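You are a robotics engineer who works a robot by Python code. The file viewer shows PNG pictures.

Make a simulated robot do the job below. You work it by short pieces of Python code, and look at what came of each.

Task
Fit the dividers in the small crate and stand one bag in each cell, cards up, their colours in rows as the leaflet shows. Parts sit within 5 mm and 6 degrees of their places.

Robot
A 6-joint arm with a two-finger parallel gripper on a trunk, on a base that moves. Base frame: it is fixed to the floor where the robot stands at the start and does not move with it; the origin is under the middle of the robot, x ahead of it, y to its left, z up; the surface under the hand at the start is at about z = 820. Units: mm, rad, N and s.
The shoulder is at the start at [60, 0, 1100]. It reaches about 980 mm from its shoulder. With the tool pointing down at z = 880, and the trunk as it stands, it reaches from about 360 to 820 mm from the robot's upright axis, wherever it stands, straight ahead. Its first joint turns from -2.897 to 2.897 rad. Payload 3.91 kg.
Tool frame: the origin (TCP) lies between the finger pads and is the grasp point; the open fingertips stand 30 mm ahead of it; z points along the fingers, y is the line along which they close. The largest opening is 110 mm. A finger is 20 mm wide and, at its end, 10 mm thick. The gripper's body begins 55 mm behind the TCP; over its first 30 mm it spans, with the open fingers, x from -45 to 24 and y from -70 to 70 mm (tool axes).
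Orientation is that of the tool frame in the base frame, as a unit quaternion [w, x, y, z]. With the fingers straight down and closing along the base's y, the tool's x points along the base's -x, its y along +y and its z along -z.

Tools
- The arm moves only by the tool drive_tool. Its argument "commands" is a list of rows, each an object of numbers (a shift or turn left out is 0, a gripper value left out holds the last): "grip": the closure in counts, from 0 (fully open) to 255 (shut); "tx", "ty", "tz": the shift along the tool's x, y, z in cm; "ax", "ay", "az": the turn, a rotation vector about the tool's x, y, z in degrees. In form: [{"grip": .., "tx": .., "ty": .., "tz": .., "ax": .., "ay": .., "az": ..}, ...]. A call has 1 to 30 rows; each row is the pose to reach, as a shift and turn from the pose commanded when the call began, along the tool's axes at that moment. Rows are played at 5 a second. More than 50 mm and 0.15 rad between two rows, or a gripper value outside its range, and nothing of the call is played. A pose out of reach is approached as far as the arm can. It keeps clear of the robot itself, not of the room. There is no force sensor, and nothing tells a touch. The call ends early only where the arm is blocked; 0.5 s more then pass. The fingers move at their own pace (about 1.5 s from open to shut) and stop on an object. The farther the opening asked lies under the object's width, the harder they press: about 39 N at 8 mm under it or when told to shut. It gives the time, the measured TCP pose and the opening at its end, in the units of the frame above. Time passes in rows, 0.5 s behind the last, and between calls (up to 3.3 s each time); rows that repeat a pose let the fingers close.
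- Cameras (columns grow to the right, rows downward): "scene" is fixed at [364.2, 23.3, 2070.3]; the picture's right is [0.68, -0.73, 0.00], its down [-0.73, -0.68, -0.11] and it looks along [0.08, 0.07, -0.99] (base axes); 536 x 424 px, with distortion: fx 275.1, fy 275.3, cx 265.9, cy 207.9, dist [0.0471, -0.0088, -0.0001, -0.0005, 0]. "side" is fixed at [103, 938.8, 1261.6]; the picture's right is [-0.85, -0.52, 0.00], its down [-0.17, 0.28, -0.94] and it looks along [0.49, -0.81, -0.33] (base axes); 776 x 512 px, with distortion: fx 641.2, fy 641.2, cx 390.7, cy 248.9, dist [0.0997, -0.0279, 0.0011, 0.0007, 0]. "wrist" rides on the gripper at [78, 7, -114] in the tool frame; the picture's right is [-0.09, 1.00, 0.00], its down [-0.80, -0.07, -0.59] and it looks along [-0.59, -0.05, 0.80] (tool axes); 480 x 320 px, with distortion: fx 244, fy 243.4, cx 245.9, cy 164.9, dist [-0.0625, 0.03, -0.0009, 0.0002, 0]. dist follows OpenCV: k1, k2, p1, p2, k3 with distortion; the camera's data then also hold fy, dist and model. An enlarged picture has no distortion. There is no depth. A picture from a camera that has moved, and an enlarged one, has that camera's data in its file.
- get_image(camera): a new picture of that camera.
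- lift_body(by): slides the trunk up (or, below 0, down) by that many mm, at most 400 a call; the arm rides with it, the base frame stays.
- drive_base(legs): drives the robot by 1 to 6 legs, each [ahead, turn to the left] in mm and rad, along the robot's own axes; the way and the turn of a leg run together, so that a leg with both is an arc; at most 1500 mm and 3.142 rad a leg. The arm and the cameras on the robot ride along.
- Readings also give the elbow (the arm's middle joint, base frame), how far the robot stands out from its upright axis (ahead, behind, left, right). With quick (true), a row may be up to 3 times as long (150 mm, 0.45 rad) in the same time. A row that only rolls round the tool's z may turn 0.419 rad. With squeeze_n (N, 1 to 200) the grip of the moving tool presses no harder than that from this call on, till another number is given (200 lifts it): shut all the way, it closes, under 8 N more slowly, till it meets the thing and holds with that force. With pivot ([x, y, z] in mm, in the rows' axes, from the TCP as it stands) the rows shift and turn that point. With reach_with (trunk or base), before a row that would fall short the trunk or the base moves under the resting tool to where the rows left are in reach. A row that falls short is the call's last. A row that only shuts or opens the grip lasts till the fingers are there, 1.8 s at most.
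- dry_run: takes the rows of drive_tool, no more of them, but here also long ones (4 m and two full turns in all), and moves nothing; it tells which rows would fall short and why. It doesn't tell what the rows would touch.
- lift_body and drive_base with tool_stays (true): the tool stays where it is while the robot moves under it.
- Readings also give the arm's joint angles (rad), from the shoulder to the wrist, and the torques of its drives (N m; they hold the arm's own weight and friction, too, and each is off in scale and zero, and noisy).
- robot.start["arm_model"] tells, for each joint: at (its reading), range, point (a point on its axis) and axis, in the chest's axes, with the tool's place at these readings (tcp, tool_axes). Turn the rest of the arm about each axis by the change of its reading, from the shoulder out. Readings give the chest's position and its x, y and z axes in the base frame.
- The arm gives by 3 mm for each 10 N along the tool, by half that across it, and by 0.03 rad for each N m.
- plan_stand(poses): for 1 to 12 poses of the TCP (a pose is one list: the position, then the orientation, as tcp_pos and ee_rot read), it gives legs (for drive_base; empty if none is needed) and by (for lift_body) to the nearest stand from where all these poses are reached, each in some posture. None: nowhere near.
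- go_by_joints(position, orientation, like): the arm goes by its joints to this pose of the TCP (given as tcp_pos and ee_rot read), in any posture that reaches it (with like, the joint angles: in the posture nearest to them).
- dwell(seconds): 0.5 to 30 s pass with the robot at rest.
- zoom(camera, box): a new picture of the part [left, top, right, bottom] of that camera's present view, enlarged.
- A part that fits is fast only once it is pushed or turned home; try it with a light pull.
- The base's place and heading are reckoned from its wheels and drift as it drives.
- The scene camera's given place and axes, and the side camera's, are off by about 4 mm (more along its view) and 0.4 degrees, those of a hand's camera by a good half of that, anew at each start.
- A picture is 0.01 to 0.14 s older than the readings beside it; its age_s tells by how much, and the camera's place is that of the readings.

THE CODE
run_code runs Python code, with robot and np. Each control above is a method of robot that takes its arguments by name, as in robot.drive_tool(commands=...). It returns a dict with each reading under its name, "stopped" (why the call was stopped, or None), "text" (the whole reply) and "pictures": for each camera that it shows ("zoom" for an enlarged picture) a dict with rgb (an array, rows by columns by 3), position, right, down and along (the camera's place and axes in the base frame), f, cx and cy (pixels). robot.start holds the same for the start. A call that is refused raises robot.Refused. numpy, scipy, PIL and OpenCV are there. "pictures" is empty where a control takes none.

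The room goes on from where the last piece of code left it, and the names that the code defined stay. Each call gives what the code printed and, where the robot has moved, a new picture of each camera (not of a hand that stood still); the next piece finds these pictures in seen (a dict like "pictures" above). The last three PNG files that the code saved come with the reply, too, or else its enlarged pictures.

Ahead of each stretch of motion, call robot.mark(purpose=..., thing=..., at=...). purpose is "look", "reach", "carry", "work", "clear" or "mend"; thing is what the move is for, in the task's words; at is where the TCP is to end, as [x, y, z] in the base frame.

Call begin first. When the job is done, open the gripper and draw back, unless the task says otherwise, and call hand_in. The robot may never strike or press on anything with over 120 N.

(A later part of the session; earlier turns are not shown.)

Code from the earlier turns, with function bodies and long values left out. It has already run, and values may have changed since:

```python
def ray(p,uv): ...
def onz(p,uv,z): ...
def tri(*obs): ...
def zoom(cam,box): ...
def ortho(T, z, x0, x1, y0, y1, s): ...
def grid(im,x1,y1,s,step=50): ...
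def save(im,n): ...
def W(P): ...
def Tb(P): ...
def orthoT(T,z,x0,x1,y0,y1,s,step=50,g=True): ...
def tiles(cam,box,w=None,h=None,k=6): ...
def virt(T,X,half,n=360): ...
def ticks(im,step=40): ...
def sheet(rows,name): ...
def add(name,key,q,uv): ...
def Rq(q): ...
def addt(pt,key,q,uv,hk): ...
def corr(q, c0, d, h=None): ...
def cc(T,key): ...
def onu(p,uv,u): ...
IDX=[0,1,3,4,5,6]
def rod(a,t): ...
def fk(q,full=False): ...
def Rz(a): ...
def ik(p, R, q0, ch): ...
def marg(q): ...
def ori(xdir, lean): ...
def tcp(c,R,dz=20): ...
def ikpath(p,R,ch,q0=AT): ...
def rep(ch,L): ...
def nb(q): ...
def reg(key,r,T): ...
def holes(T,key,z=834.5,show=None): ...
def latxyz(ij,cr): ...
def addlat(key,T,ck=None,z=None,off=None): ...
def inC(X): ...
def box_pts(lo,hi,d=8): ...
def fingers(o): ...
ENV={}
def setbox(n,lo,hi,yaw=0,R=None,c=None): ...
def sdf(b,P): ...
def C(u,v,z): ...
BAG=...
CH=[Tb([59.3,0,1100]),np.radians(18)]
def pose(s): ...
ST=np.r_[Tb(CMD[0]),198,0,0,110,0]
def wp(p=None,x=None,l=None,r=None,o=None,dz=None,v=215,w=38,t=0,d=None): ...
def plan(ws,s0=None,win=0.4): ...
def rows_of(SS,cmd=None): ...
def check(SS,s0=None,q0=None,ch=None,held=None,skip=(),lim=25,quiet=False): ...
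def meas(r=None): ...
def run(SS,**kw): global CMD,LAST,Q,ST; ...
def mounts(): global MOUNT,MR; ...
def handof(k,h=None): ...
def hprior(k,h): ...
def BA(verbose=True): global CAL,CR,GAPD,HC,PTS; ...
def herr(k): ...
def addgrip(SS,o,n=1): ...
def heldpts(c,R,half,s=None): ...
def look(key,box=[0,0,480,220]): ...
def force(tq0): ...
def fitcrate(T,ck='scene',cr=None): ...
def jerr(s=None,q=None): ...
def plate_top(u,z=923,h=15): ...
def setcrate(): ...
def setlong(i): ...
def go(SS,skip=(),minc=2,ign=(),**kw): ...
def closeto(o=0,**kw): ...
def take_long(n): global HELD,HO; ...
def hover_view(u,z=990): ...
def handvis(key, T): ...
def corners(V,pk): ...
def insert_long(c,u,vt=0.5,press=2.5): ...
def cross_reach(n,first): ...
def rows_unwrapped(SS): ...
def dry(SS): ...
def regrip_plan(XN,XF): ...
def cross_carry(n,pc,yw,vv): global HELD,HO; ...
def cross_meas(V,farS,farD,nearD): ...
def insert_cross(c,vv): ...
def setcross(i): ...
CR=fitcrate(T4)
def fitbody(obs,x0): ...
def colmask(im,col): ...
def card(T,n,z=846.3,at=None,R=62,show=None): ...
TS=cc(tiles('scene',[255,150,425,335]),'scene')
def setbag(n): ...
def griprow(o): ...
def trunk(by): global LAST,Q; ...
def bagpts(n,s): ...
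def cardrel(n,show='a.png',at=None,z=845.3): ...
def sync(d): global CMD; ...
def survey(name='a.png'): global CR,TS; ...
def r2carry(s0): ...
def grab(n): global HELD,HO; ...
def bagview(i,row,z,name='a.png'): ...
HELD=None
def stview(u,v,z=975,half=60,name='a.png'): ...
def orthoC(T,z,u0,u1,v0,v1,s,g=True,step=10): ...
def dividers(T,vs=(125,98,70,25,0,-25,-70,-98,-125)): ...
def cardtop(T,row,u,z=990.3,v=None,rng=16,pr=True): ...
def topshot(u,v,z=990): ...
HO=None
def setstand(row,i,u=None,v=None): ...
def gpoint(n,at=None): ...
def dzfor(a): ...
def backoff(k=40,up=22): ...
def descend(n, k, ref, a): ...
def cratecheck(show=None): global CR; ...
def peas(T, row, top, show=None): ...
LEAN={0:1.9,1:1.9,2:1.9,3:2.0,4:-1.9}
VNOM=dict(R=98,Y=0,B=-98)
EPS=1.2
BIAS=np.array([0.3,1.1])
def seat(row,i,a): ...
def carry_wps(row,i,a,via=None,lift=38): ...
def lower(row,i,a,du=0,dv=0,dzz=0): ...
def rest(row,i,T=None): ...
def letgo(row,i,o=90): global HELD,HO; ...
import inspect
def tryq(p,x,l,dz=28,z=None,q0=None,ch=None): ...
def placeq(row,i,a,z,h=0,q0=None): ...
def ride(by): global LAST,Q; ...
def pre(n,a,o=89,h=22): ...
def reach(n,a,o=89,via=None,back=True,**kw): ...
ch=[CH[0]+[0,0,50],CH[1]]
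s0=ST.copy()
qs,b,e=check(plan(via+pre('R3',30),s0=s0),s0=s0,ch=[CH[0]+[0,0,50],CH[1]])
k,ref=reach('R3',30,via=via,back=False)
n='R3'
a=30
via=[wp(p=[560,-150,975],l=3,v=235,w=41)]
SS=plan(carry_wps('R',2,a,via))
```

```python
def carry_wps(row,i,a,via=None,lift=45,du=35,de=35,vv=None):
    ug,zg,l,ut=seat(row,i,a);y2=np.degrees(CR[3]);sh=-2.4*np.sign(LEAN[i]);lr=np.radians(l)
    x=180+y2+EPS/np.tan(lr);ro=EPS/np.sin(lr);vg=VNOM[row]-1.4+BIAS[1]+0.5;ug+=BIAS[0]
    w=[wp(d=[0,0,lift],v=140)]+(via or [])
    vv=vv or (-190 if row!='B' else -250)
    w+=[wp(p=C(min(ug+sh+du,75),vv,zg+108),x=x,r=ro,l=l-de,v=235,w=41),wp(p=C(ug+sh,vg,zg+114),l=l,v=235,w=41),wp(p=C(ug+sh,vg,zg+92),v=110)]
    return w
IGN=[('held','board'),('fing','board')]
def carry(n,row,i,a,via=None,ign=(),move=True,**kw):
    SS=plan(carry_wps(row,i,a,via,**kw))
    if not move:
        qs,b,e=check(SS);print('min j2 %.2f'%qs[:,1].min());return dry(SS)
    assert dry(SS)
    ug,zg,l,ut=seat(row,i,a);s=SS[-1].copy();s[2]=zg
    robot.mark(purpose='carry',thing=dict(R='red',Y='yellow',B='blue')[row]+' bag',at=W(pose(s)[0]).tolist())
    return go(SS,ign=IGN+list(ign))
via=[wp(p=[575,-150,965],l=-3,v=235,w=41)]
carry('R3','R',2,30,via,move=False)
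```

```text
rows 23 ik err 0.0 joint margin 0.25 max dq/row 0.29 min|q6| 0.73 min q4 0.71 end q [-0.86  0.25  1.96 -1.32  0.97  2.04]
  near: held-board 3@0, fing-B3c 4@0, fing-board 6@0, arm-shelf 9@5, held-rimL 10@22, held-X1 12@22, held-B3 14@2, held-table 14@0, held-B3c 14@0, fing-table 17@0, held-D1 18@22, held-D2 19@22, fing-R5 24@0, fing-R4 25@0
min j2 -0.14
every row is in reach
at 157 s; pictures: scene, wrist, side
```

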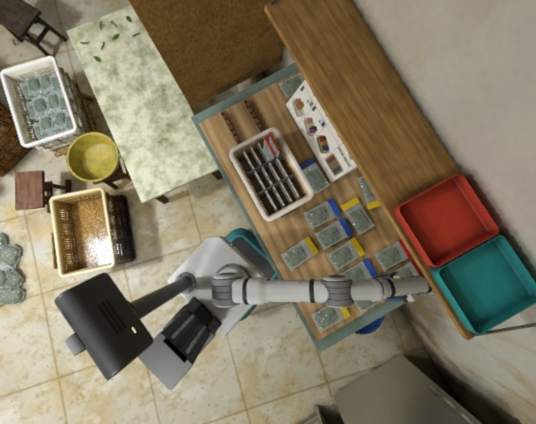

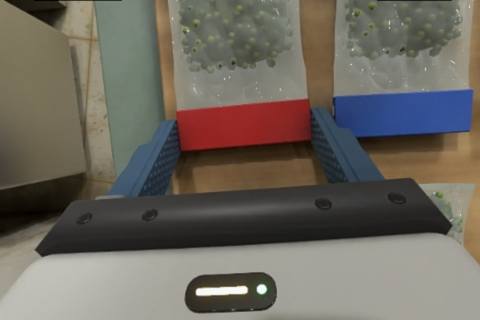

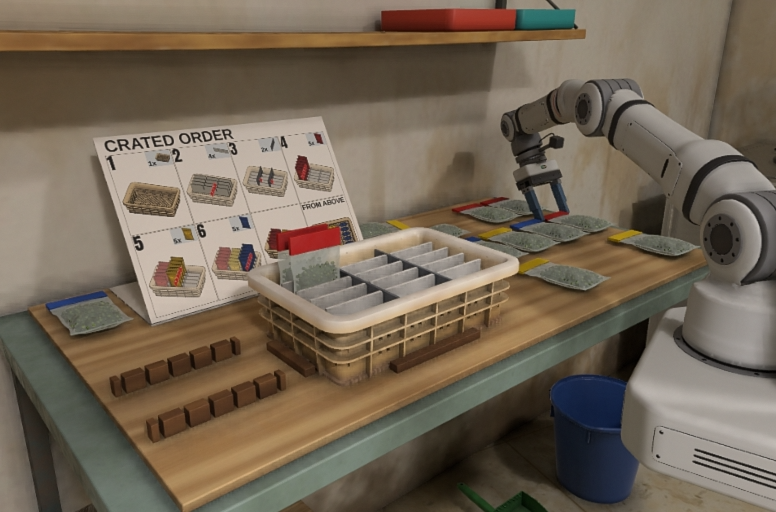

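```python
via=[wp(p=[560,-165,952],l=-3,v=235,w=41)]
carry('R3','R',2,30,via)
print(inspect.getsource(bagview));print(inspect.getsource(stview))
bagview('R',2)
```

```text
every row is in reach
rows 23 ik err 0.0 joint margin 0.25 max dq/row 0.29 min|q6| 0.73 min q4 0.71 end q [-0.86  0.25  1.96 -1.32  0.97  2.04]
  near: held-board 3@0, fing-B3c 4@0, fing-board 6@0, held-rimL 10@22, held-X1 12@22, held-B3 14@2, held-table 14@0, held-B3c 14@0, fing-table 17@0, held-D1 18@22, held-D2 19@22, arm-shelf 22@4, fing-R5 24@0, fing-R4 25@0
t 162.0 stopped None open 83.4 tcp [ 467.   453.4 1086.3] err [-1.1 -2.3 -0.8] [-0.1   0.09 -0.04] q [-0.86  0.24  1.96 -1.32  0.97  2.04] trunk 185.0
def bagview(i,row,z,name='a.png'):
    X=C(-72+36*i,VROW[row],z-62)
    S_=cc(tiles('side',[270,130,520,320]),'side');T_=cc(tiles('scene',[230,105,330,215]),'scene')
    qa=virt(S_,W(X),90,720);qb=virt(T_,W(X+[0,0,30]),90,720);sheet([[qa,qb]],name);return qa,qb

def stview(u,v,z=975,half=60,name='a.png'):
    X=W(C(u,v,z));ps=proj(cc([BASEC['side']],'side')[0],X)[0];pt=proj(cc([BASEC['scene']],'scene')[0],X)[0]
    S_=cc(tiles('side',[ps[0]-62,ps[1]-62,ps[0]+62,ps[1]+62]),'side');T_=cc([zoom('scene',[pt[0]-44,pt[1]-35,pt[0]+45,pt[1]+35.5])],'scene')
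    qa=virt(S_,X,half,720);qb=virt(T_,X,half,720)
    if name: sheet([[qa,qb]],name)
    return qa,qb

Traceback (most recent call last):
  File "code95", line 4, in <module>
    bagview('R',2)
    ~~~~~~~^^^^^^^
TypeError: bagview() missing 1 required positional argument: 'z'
at 162 s; pictures: scene, wrist, side
```

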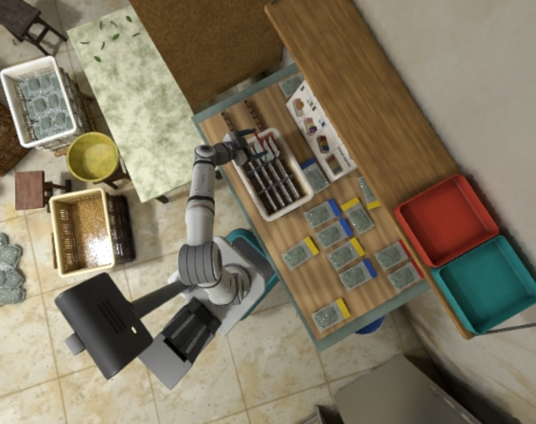

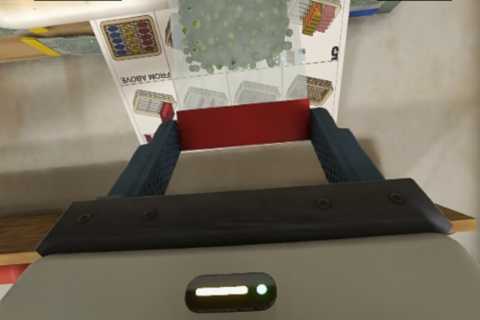

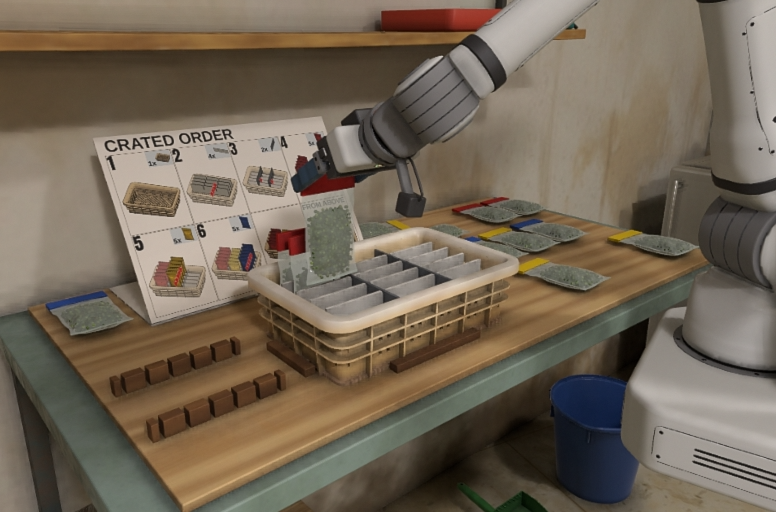

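```python
bagview(2,'R',ST[2]-30)
ug,zg,l,ut=seat('R',2,30);print(inC(W(ST[:3])),ug,zg,ut)
cardtop(topshot(ug-2.4,98,ST[2]+8.3),'R',ug-2.4,z=ST[2]+8.3,rng=12)
```

```text
[   3.81   98.2  1073.92] 5.9085697960051515 981.9235800159042 6.190388812307625
R card top u 2.6 v 96.8 yaw 0.2 seen 83
at 162 s; pictures: a.png
```

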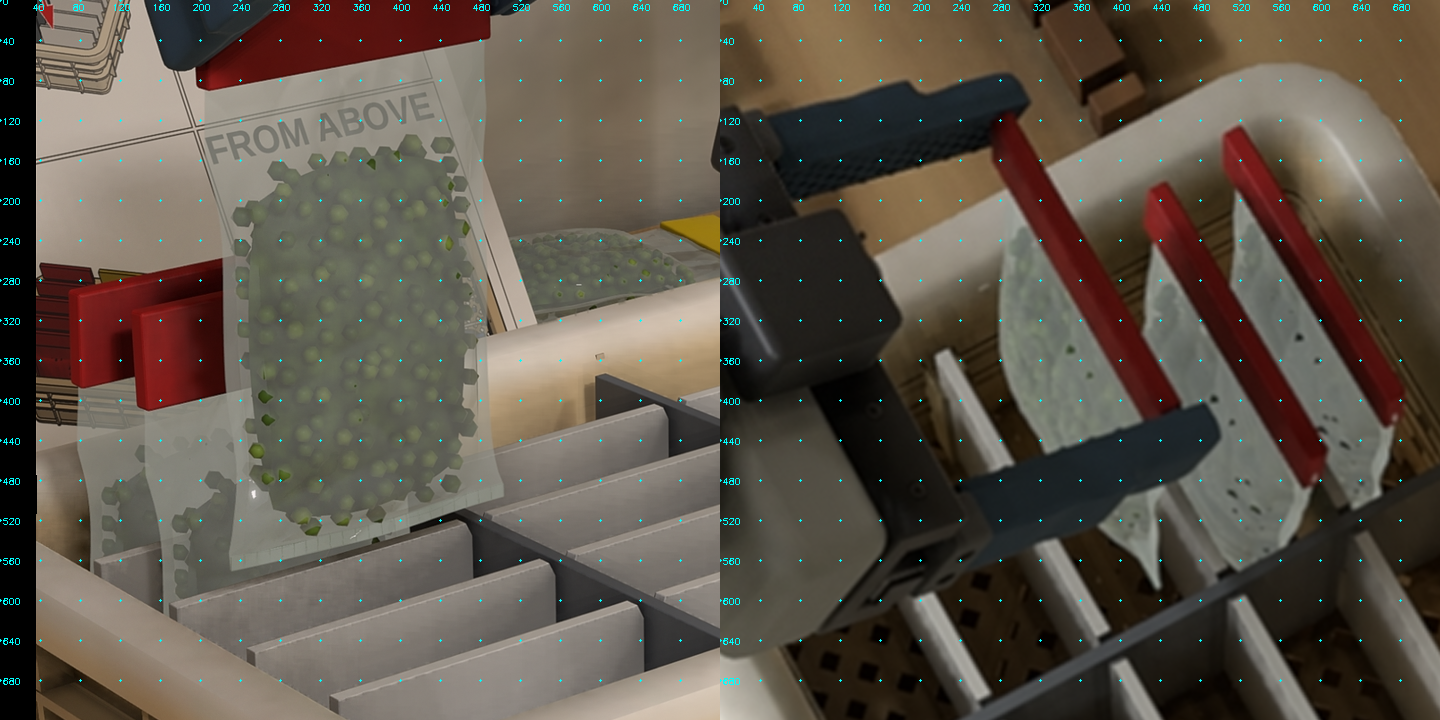

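```python
k=lower('R',2,30,du=0.5)
print(peas(topshot(6,98),'R',k[:2]))
stview(6,98)
```

```text
rows 9 ik err 0.0 joint margin 0.52 max dq/row 0.06 min|q6| 0.92 min q4 1.96 end q [-0.85  0.39  2.05 -1.49  0.92  2.32]
  near: held-D2 -2@8, held-D1 3@2, held-X1 4@8, held-rimL 9@0, held-board 10@8, held-table 21@8, held-SR3 22@7, fing-SR3 25@7
t 164.2 stopped None open 83.4 tcp [470.6 453.5 995.7] err [-0.5 -1.7  0.9] [ 0.13 -0.03 -0.19] q [-0.85  0.39  2.05 -1.49  0.92  2.33] trunk 185.0
force [4.3 1.2 1.6] want top u 6.2
R card top u 5.4 v 96.7 yaw 0.6 seen 83
{'peas': [[3.8, 97.2, -37.8, -34.9], [3.8, 97.4, -37.0, -22.0]], 'lean': np.float64(1.9), 'mid_u': np.float64(3.0), 'foot_u': np.float64(0.6), 'roll': np.float64(-0.7), 'mid_v': np.float64(97.6)}
at 164 s; pictures: scene, wrist, side, a.png
```

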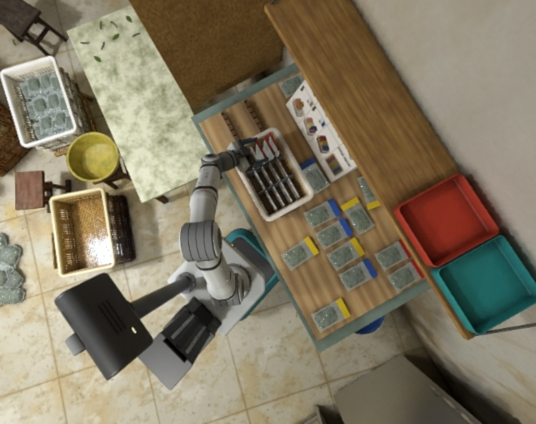

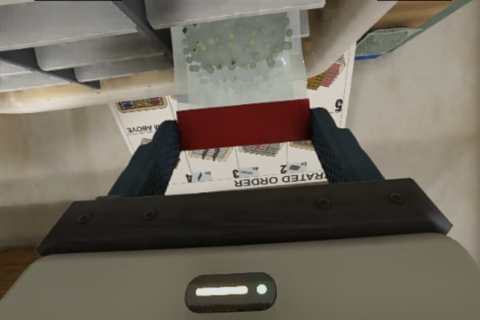

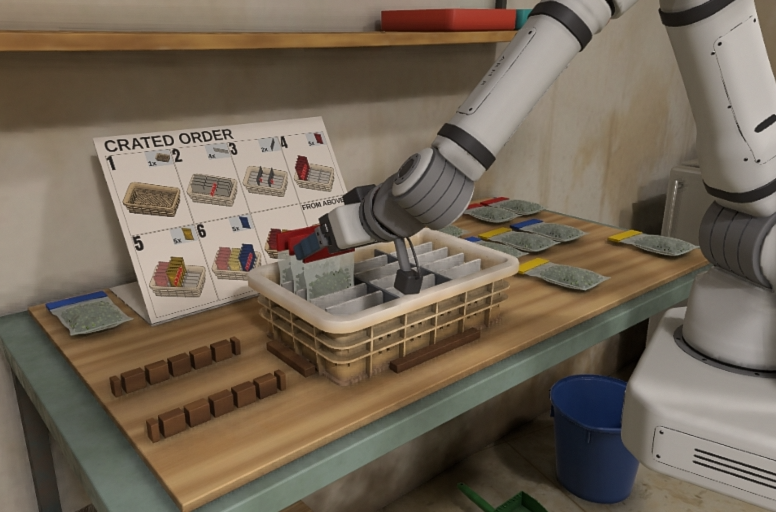

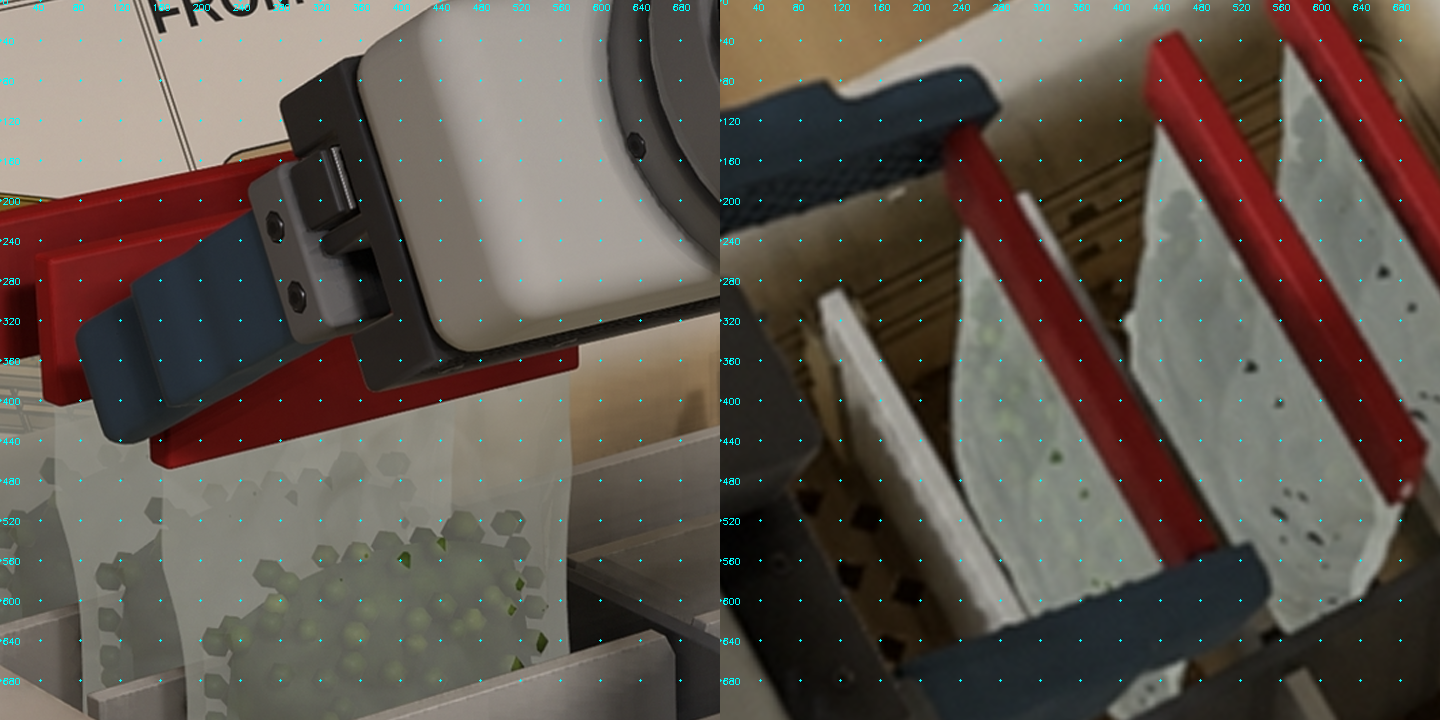

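```python
robot.mark(purpose='clear',thing='red bag',at=W(pose(ST)[0]).tolist())
letgo('R',2,93);del BAG['R3']
rest('R',3);rest('R',4);survey()
```

```text
t 164.7 stopped None open 92.5 tcp [470.2 453.8 993. ] err [-0.9 -1.4 -1.8] [ 0.14 -0.19  0.06] q [-0.85  0.39  2.05 -1.5   0.92  2.33] trunk 185.0
R 2 top +6.3 -2.3 yaw 0.7 seen 84 | lean 2.2 mid +3.5 -0.8 foot +0.6 pea [-34.2, -24.3]
R 3 top +7.4 -3.4 yaw -0.2 seen 85 | lean 2.9 mid +3.8 -1.9 foot +0.1 pea [-45.9, -27.9]
R 4 top -3.9 +0.5 yaw 0.5 seen 85 | lean -1.1 mid -2.5 +2.0 foot -1.1 pea [-38.0, -25.1]
crate [485.91 357.57] yaw -0.73 n 49 rms 0.1
R4 [-4.7  0. ] 0.0 w 84.3 h 15.8 | R5 [-4.6  0. ] 0.0 w 84.5 h 15.6 | Y1 [5.9 2. ] 3.8 w 84.5 h 24.8 | Y2 [0.1 0.1] 0.2 w 84.8 h 25.0 | Y3 [0.1 0.3] 0.1 w 84.6 h 24.9 | Y4 [0.1 0.1] 0.1 w 85.5 h 25.5 | Y5 [-11.9   0.9] -3.6 w 56.4 h 25.7 | B1 [-0.1  0.1] 0.1 w 83.0 h 25.9 | B2 [0.1 0.1] 0.0 w 83.2 h 25.9 | B3 [0.1 0.1] 0.0 w 83.6 h 25.5 | B4 [ 6.8 -0.1] 1.7 w 71.0 h 24.4 |
at 165 s; pictures: scene, wrist, side, a.png
```

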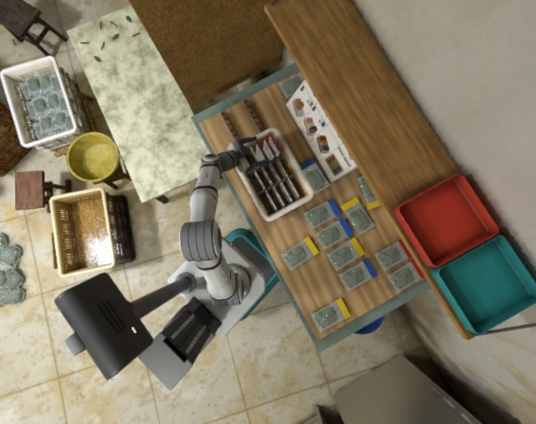

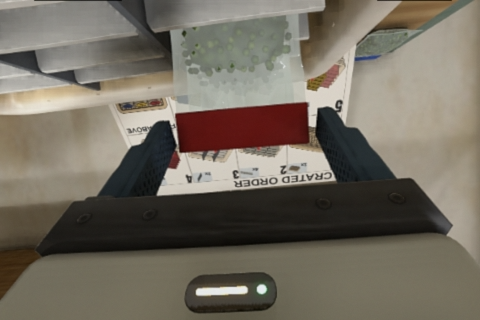

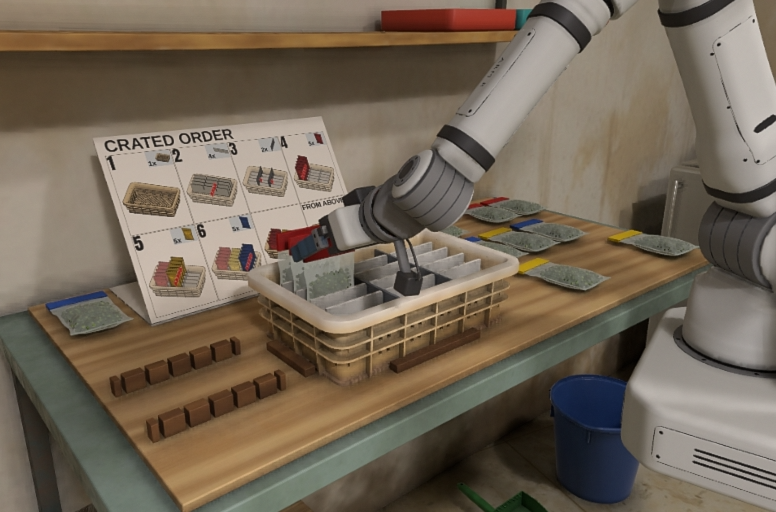

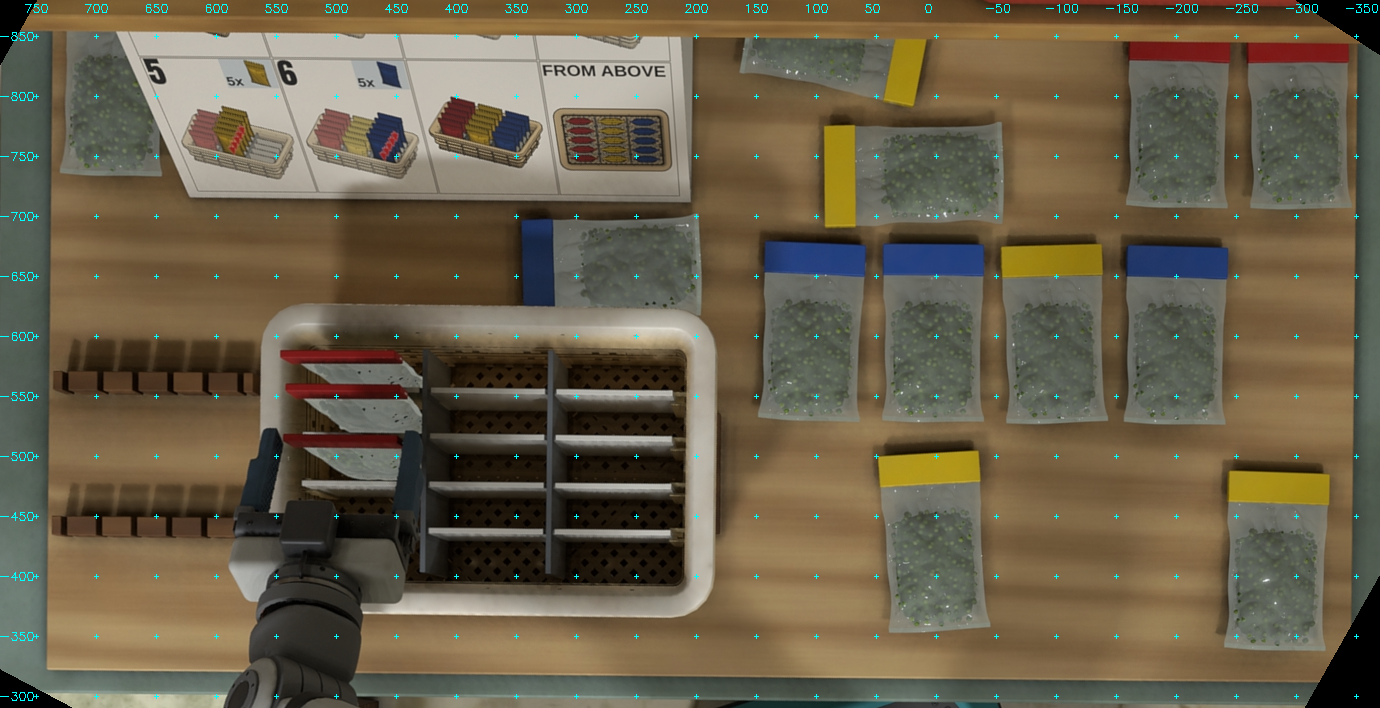

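```python
k=card(TS,'Y1',z=845.3);BAG['Y1']=(*k['c'],k['a']);setbag('Y1');print(BAG['Y1'])
via=[wp(p=C(-10,-225,1015),l=22,r=0,w=60,v=280),wp(p=[610,-70,928],l=15,w=60,v=280)]
SS=plan([backoff()]+via+pre('R4',-15));qs,b,e=check(SS)
assert min(v[0] for k_,v in b.items() if k_[1]!='SR2')>8
k,ref=reach('R4',-15,via=via)
```

```text
(np.float64(490.3), np.float64(6.1), np.float64(3.9))
rows 22 ik err 0.0 joint margin 0.21 max dq/row 0.44 min|q6| 0.55 min q4 0.82 end q [ 0.65  1.    0.93  0.1   0.96 -0.37]
  near: fing-SR2 3@0, arm-shelf 4@17, fing-R5c 12@21, fing-R4c 12@21, fing-board 25@21
Traceback (most recent call last):
  File "code99", line 4, in <module>
    assert min(v[0] for k_,v in b.items() if k_[1]!='SR2')>8
           ^^^^^^^^^^^^^^^^^^^^^^^^^^^^^^^^^^^^^^^^^^^^^^^^^
AssertionError
at 165 s; pictures: none, as the robot has not moved
```

```python
def armshow(SS,**kw):
    qs,b,e=check(SS,**kw);ch=kw.get('ch') or CH
    for s,q in zip(SS,qs):
        pts=fk(q,True)[2]@Rz(ch[1]).T+ch[0];fa=np.array([pts[5]+(pts[4]-pts[5])*t for t in np.linspace(0,1.3,14)])
        print(s.round(0),q[IDX].round(2),pts[4].round(0),pts[5].round(0),(sdf(ENV['shelf'],pts[[3,4,5]])).round(0),sdf(ENV['shelf'],fa).min().round(0))
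armshow(SS)
```

```text
rows 22 ik err 0.0 joint margin 0.21 max dq/row 0.44 min|q6| 0.55 min q4 0.82 end q [ 0.65  1.    0.93  0.1   0.96 -0.37]
  near: fing-SR2 3@0, arm-shelf 4@17, fing-R5c 12@21, fing-R4c 12@21, fing-board 25@21
[489. 455. 988. 180.  60.   1.  93.  26.] [-0.86  0.38  2.05 -1.47  0.93  2.31] [ 225.  303. 1294.] [ 289.  455. 1104.] [504. 461. 416.] 416.0
[ 475.  455. 1004.  180.   60.    1.   93.   26.] [-0.89  0.34  2.05 -1.43  0.95  2.27] [ 213.  294. 1305.] [ 275.  455. 1121.] [514. 473. 425.] 425.0
[ 464.  435. 1019.  180.   58.    1.   93.   26.] [-0.89  0.26  2.1  -1.36  0.93  2.2 ] [ 204.  269. 1321.] [ 268.  435. 1143.] [525. 482. 426.] 426.0
[ 462.  390. 1022.  180.   52.    1.   93.   26.] [-0.82  0.15  2.18 -1.28  0.84  2.08] [ 202.  225. 1337.] [ 279.  390. 1164.] [537. 485. 412.] 412.0
[ 464.  335. 1020.  180.   46.    1.   93.   26.] [-0.7   0.03  2.27 -1.15  0.73  1.89] [ 199.  175. 1349.] [ 299.  335. 1182.] [552. 488. 390.] 390.0
[ 467.  279. 1019.  180.   39.    1.   93.   26.] [-0.55 -0.08  2.33 -0.95  0.63  1.59] [ 194.  131. 1357.] [ 321.  279. 1198.] [574. 494. 367.] 367.0
[ 469.  223. 1017.  180.   33.    0.   93.   26.] [-0.37 -0.15  2.36 -0.67  0.58  1.19] [ 187.   96. 1361.] [ 344.  224. 1212.] [596. 501. 342.] 342.0
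[ 473.  168. 1015.  180.   26.    0.   93.   26.] [-0.16 -0.19  2.36 -0.37  0.59  0.75] [ 185.   74. 1365.] [ 370.  168. 1223.] [612. 503. 316.] 316.0
[ 487.  118. 1006.  180.   22.    0.   93.   26.] [ 0.04 -0.16  2.34 -0.18  0.6   0.41] [ 202.   62. 1364.] [ 400.  118. 1221.] [604. 487. 286.] 286.0
[513.  74. 990. 180.  20.   0.  93.  26.] [ 0.2  -0.08  2.3  -0.07  0.57  0.17] [ 236.   51. 1360.] [ 434.   74. 1207.] [572. 452. 253.] 253.0
[542.  30. 971. 180.  18.   0.  93.  26.] [ 0.33  0.03  2.24  0.01  0.55 -0.03] [ 276.   34. 1352.] [ 469.   30. 1190.] [531. 411. 220.] 220.0
[572. -13. 952. 180.  17.   0.  93.  26.] [ 0.44  0.14  2.16  0.07  0.55 -0.18] [ 318.   11. 1341.] [ 504.  -13. 1174.] [486. 369. 190.] 190.0
[603. -54. 936. 180.  16.   0.  93.  26.] [ 0.52  0.25  2.05  0.1   0.57 -0.29] [ 358.  -15. 1327.] [ 541.  -54. 1159.] [443. 328. 161.] 161.0
[641. -86. 927. 180.  15.   0.  92.  26.] [ 0.57  0.37  1.9   0.11  0.63 -0.33] [ 397.  -38. 1313.] [ 584.  -86. 1151.] [402. 289. 129.] 129.0
[ 686. -112.  924.  180.   14.    0.   92.   26.] [ 0.59  0.48  1.73  0.1   0.71 -0.34] [ 437.  -56. 1297.] [ 631. -111. 1148.] [363. 249.  98.] 98.0
[ 731. -136.  921.  179.   13.    0.   91.   25.] [ 0.61  0.6   1.53  0.09  0.8  -0.34] [ 475.  -73. 1279.] [ 679. -136. 1146.] [327. 211.  83.] 74.0
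[ 776. -161.  919.  179.   12.    0.   90.   25.] [ 0.62  0.73  1.29  0.08  0.91 -0.34] [ 512.  -91. 1254.] [ 727. -160. 1144.] [291. 174.  85.] 57.0
[ 820. -185.  916.  179.   12.    0.   90.   24.] [ 0.64  0.89  1.01  0.07  1.05 -0.34] [ 548. -109. 1222.] [ 773. -184. 1141.] [256. 139.  88.] 54.0
[ 845. -199.  906.  179.   12.    0.   89.   24.] [ 0.64  1.    0.82  0.07  1.12 -0.34] [ 568. -119. 1193.] [ 798. -199. 1130.] [239. 124.  99.] 67.0
[ 850. -203.  887.  179.   13.    0.   89.   24.] [ 0.65  1.01  0.85  0.08  1.06 -0.35] [ 570. -122. 1182.] [ 798. -202. 1110.] [238. 125. 119.] 80.0
[ 849. -203.  871.  179.   15.    0.   89.   24.] [ 0.65  1.01  0.91  0.09  0.99 -0.36] [ 568. -123. 1178.] [ 792. -201. 1092.] [239. 128. 137.] 90.0
[ 849. -203.  865.  179.   15.    0.   89.   24.] [ 0.65  1.    0.93  0.1   0.96 -0.37] [ 568. -123. 1176.] [ 790. -201. 1086.] [240. 129. 143.] 94.0
at 165 s; pictures: none, as the robot has not moved
```

```python
def pre(n,a,o=89,h=22):
    G=gpoint(n);an=BAG[n][2];d=np.array([np.cos(np.radians(an)),np.sin(np.radians(an)),0])
    if a<0: return [wp(p=G-d*12+[0,0,h+26],x=180+an,l=-a+2,r=0,o=o,dz=dzfor(a),w=55,v=260),wp(p=G+[0,0,h],l=-a,v=100)]
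    return [wp(p=G+d*6+[0,0,h+50],x=180+an,l=-a+4,r=0,o=o,dz=dzfor(a),w=55,v=260),wp(p=G+d*3+[0,0,h],l=-a,v=110)]
via=[wp(p=C(-10,-225,1012),l=26,r=0,w=60,v=280),wp(p=[620,-70,915],l=22,w=60,v=280)]
SS=plan([backoff()]+via+pre('R4',-20));qs,b,e=check(SS)
assert min(v[0] for k_,v in b.items() if k_[1]!='SR2')>8
k,ref=reach('R4',-20,via=via)
```

```text
rows 21 ik err 0.0 joint margin 0.16 max dq/row 0.44 min|q6| 0.38 min q4 1.07 end q [ 0.66  0.94  1.07  0.15  0.8  -0.42]
  near: fing-SR2 3@0, fing-R5c 12@20, fing-R4c 12@20, fing-R4 24@18, fing-board 25@20, arm-shelf 36@17
every row is in reach
rows 21 ik err 0.0 joint margin 0.16 max dq/row 0.44 min|q6| 0.38 min q4 1.07 end q [ 0.66  0.94  1.07  0.15  0.8  -0.42]
  near: fing-SR2 3@0, fing-R5c 12@20, fing-R4c 12@20, fing-R4 24@18, fing-board 25@20, arm-shelf 36@17
t 169.4 stopped None open 89.6 tcp [ 836.6 -203.3  887.2] err [-0.8 -1.  -1.2] [ 0.32  0.07 -0.02] q [ 0.66  0.94  1.07  0.16  0.81 -0.42] trunk 185.0
R4 {'c': array([ 841.2, -202.1]), 'a': np.float64(-1.9), 'h': np.float64(26.2), 'w': np.float64(83.3), 'fill': np.float64(1.0)} hand ref [ 845.6 -203.5  864. ] cmd [ 845.9 -202.5  865. ] card-hand [-4.4  1.4] hand yaw -1.2
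at 169 s; pictures: scene, wrist, side, a.png
```

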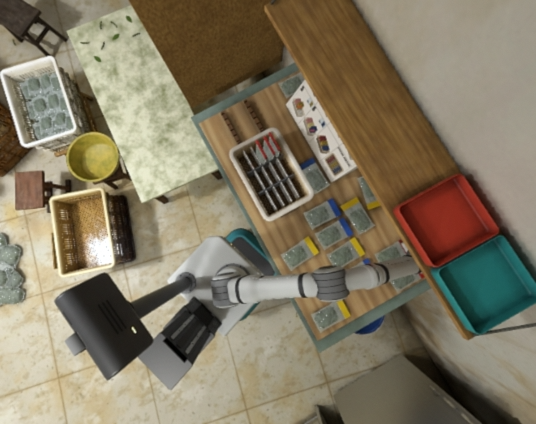

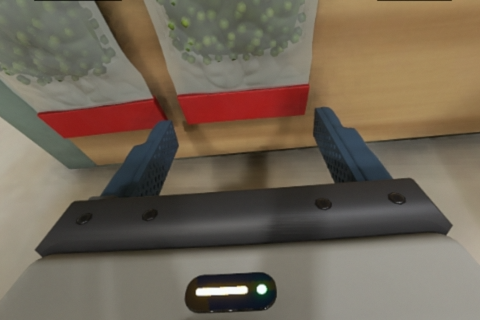

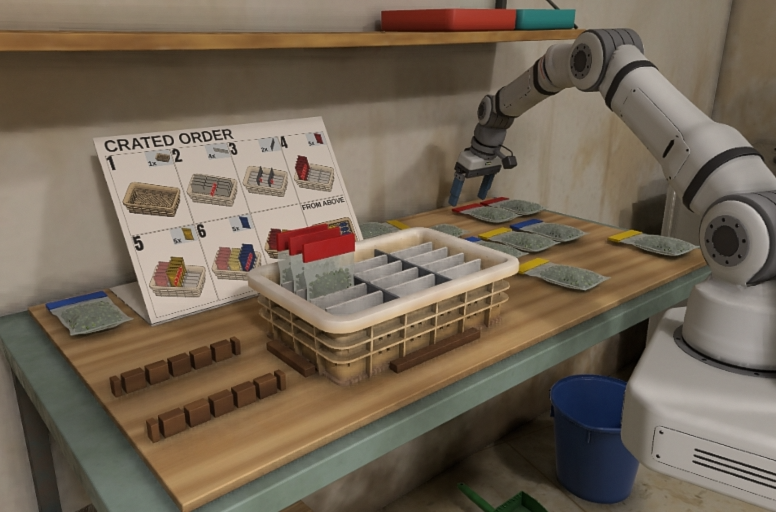

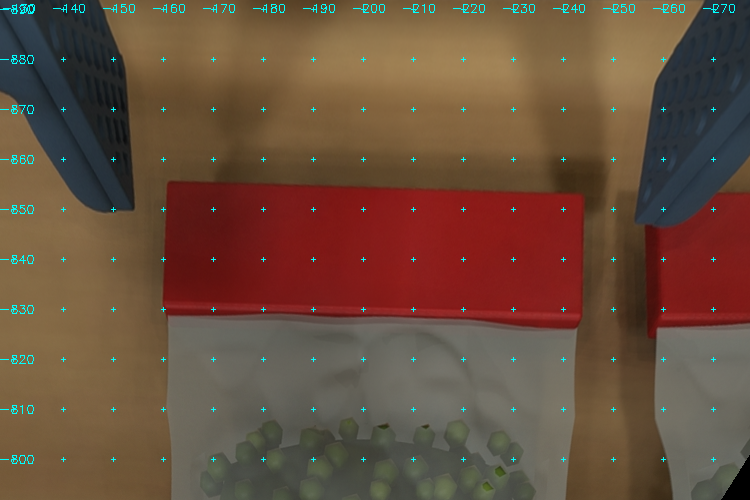

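```python
def shift(n,to,lift=34,via=(),ign=(),o=90):
    global HELD,HO
    u,v,an=to;G=gpoint(n,at=to);da=an-BAG[n][2]
    SS=plan([wp(d=[0,0,lift],v=130)]+list(via)+[wp(p=G+[0,0,lift],x=ST[3]+da,v=235,w=41),wp(p=G+[0,0,6],v=110),wp(p=G+[0,0,0.2],v=35)])
    assert dry(SS)
    robot.mark(purpose='carry',thing=dict(R='red',Y='yellow',B='blue')[n[0]]+' bag',at=W(pose(SS[-1])[0]).tolist())
    go(SS,ign=IGN+list(ign))
def drop(n,to,o=90):
    global HELD,HO
    robot.mark(purpose='reach',thing=dict(R='red',Y='yellow',B='blue')[n[0]]+' bag',at=W(pose(ST)[0]).tolist())
    closeto(o);HELD=None;HO=None;BAG[n]=to;setbag(n);return cardrel(n)
n='R4'
descend(n,k,ref,-20);grab(n)
shift(n,(490,-142,0.))
```

```text
rows 4 ik err 0.0 joint margin 1.04 max dq/row 0.01 min|q6| 0.76 min q4 1.08 end q [ 0.66  0.96  1.09  0.16  0.76 -0.43]
  near: fing-R4c 2@3, fing-R5c 2@2, fing-board 3@3, fing-table 14@3, fing-R5 25@3, fing-R4 25@3
t 170.7 stopped None open 89.6 tcp [ 836.6 -203.1  864.5] err [-0.8 -1.4 -1.9] [ 0.32  0.07 -0.02] q [ 0.66  0.97  1.09  0.17  0.76 -0.43] trunk 185.0
t 171.7 stopped None open 83.4 tcp [ 837.5 -203.2  864.2] err [ 0.1 -1.6 -2.2] [ 0.32  0.07 -0.02] q [ 0.66  0.97  1.08  0.17  0.77 -0.43] trunk 185.0
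every row is in reach
rows 14 ik err 0.0 joint margin 0.18 max dq/row 0.19 min|q6| 0.24 min q4 1.09 end q [ 0.85  0.29  2.38  0.83  0.24 -1.32]
  near: held-board -0@13, fing-board 3@13, fing-R5c 5@0, held-Y2 9@6, held-B3 9@6, held-table 11@13, fing-Y2 11@9, fing-B3 11@9, fing-table 14@13, held-R5c 14@0, held-R5 15@0, fing-R5 16@2, held-B3c 20@5, held-Y2c 20@5, fing-Y2c 23@6, fing-B3c 23@6
t 175.0 stopped None open 83.4 tcp [ 485.6 -143.1  866.1] err [ 0.1 -1.1 -0.5] [-0.08  0.17 -0.23] q [ 0.85  0.29  2.38  0.83  0.23 -1.32] trunk 185.0
at 175 s; pictures: scene, wrist, side
```

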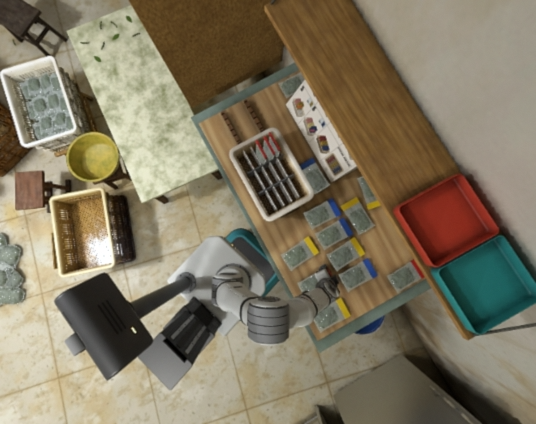

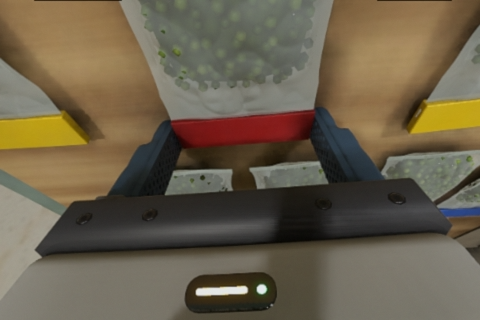

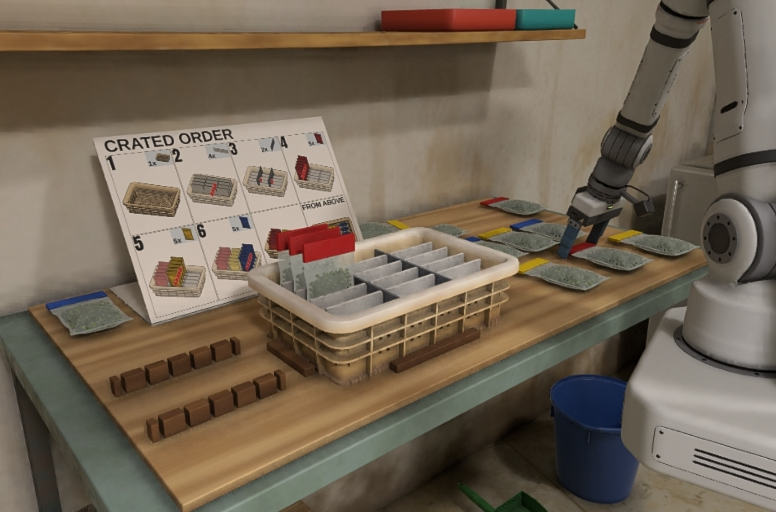

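```python
k,ref=drop('R4',(490,-142,0.),o=94)
```

```text
t 175.5 stopped None open 94.4 tcp [ 485.5 -143.1  865.8] err [-0.  -1.1 -0.8] [-0.08  0.17 -0.23] q [ 0.85  0.29  2.38  0.83  0.23 -1.32] trunk 185.0
R4 {'c': array([ 489.9, -142.8]), 'a': np.float64(-1.4), 'h': np.float64(26.6), 'w': np.float64(84.2), 'fill': np.float64(1.0)} hand ref [ 493.4 -142.7  842. ] cmd [ 494.  -142.   843.2] card-hand [-3.5 -0.1] hand yaw -0.3
at 176 s; pictures: scene, wrist, side, a.png
```

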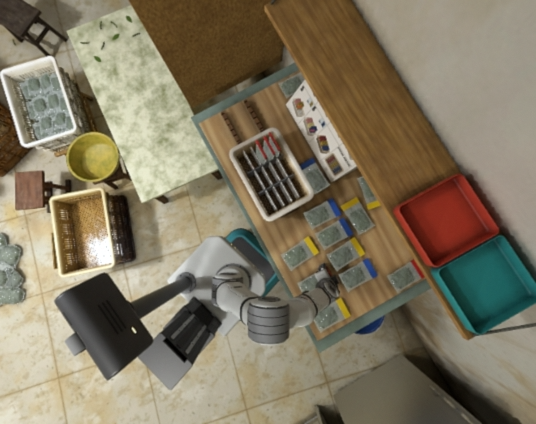

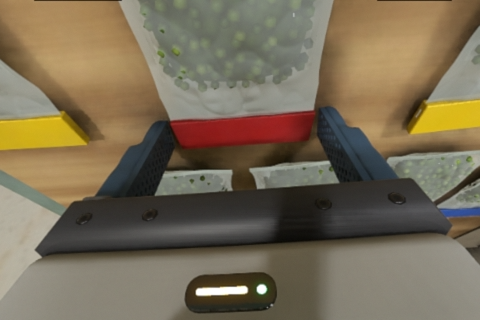

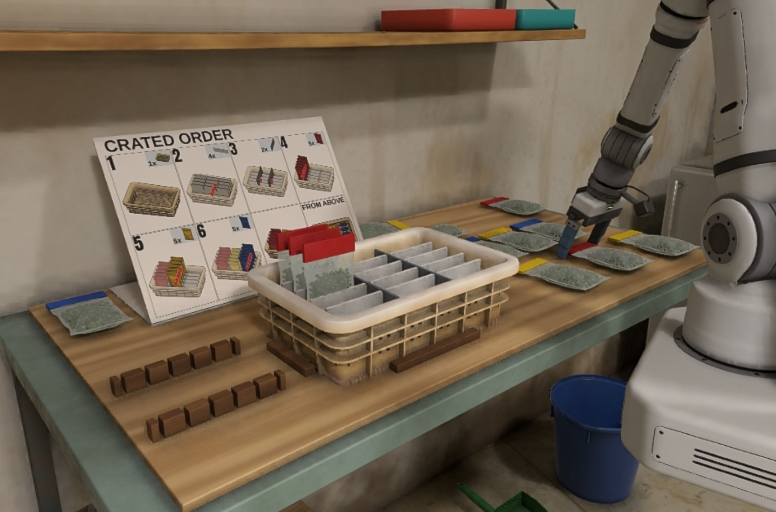

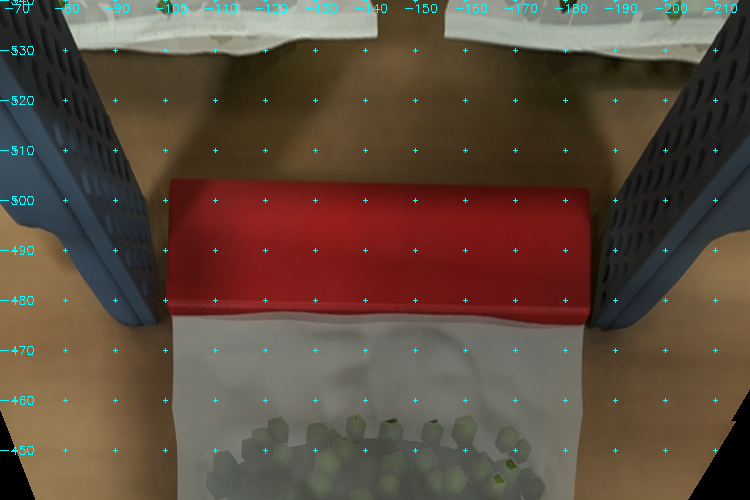

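```python
def swing(n,a,w=42):
    G=gpoint(n);l0=ST[4]
    SS=plan([wp(p=G+[0,0,3],l=l0-12,w=28),wp(p=G+[0,0,2.5],l=-a+8,x=180+BAG[n][2],dz=dzfor(a),w=w),wp(p=G,l=-a,w=w*.7)])
    assert dry(SS);go(SS,minc=1.5)
    assert abs(meas()[0][2]-pose(ST)[0][2])<2.5
BAG['R4']=(490,-142.2,-0.4);setbag('R4')
swing('R4',30)
k,ref=cardrel('R4')
assert np.abs(k['c']-BAG['R4'][:2]).max()<2.5
grab('R4')
carry('R4','R',1,30,move=False)
```

```text
every row is in reach
rows 10 ik err 0.0 joint margin 0.19 max dq/row 0.27 min|q6| 0.25 min q4 1.83 end q [ 0.66  0.62  1.83 -0.18  1.2  -0.23]
  near: fing-board 3@9, fing-R4c 5@0, fing-table 14@9, fing-B3 16@9, fing-Y2 17@9
t 177.9 stopped None open 94.4 tcp [ 505.8 -143.3  863.4] err [-1.3 -1.  -2.4] [ 0.02  0.19 -0.08] q [ 0.66  0.62  1.83 -0.18  1.2  -0.23] trunk 185.0
R4 {'c': array([ 489.1, -143.4]), 'a': np.float64(-0.9), 'h': np.float64(25.5), 'w': np.float64(83.2), 'fill': np.float64(1.01)} hand ref [ 492.4 -143.6  840.9] cmd [ 494.  -142.2  843. ] card-hand [-3.3  0.2] hand yaw -0.4
t 179.1 stopped None open 83.5 tcp [ 506.1 -143.2  863.9] err [-1.  -0.9 -1.9] [0.04 0.3  0.03] q [ 0.66  0.62  1.83 -0.18  1.2  -0.23] trunk 185.0
rows 19 ik err 0.0 joint margin 0.38 max dq/row 0.29 min|q6| 0.77 min q4 1.83 end q [-0.93  0.22  2.   -1.29  1.02  2.07]
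  near: held-board 3@0, fing-board 6@0, held-rimL 9@18, held-X1 13@18, held-table 14@0, fing-table 17@0, held-D0 18@18, fing-B3 18@0, fing-Y2 19@0, held-D1 19@18, held-SR2 25@18
min j2 -0.22
every row is in reach
at 179 s; pictures: scene, wrist, side, a.png
```

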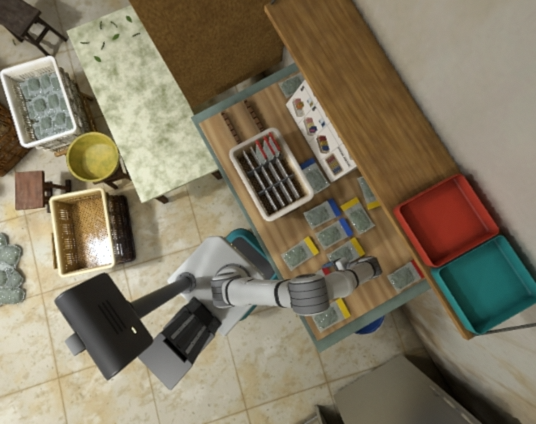

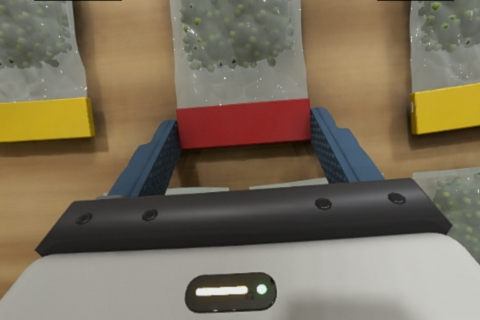

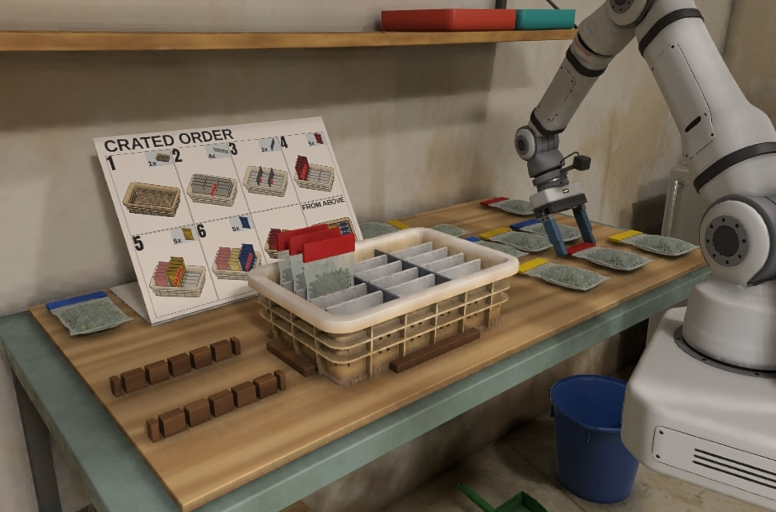

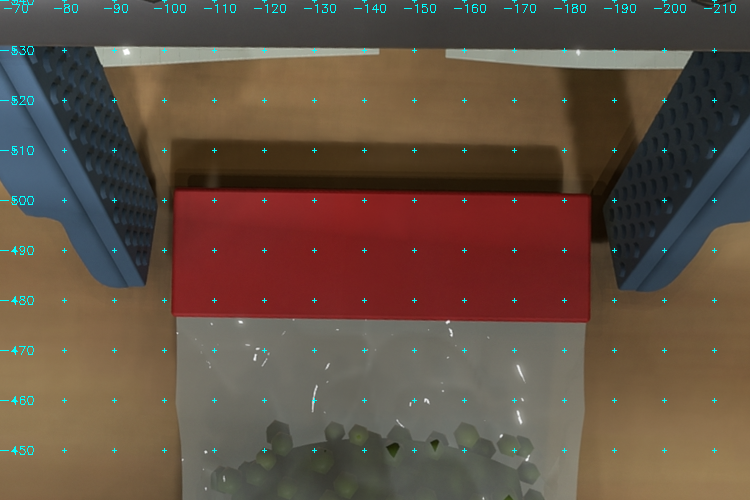

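```python
def hover(row,i,a,show=True):
    ug,zg,l,ut=seat(row,i,a);sh=-2.4*np.sign(LEAN[i]);z=ST[2]+8.3+(meas()[0][2]-pose(ST)[0][2])
    T=topshot(ut+sh,VNOM[row],z);k=cardtop(T,row,ut+sh,z=z,rng=12)
    h=inC(W(meas()[0]+meas()[1][:,2]*ST[7]));print('want u %.1f'%(ut+sh),'du %.1f'%(ut+sh-k[0]),'hand',h.round(1),'card-hand %.1f %.1f'%(k[0]-h[0],k[1]-h[1]))
    if show: stview(ut,VNOM[row],ST[2]-90,half=90)
    return ut+sh-k[0],k
carry('R4','R',1,30)
du,k=hover('R',1,30)
```

```text
every row is in reach
rows 19 ik err 0.0 joint margin 0.38 max dq/row 0.29 min|q6| 0.77 min q4 1.83 end q [-0.93  0.22  2.   -1.29  1.02  2.07]
  near: held-board 3@0, fing-board 6@0, held-rimL 9@18, held-X1 13@18, held-table 14@0, fing-table 17@0, held-D0 18@18, fing-B3 18@0, fing-Y2 19@0, held-D1 19@18, held-SR2 25@18
t 183.6 stopped None open 83.5 tcp [ 432.7  454.2 1084.7] err [ 0.5 -2.1 -2.4] [-0.04  0.04 -0.15] q [-0.93  0.22  2.   -1.29  1.02  2.08] trunk 185.0
R card top u -31.9 v 96.5 yaw 0.1 seen 83
want u -32.2 du -0.3 hand [ -31.6   96.1 1071.5] card-hand -0.3 0.4
at 184 s; pictures: scene, wrist, side, a.png
```

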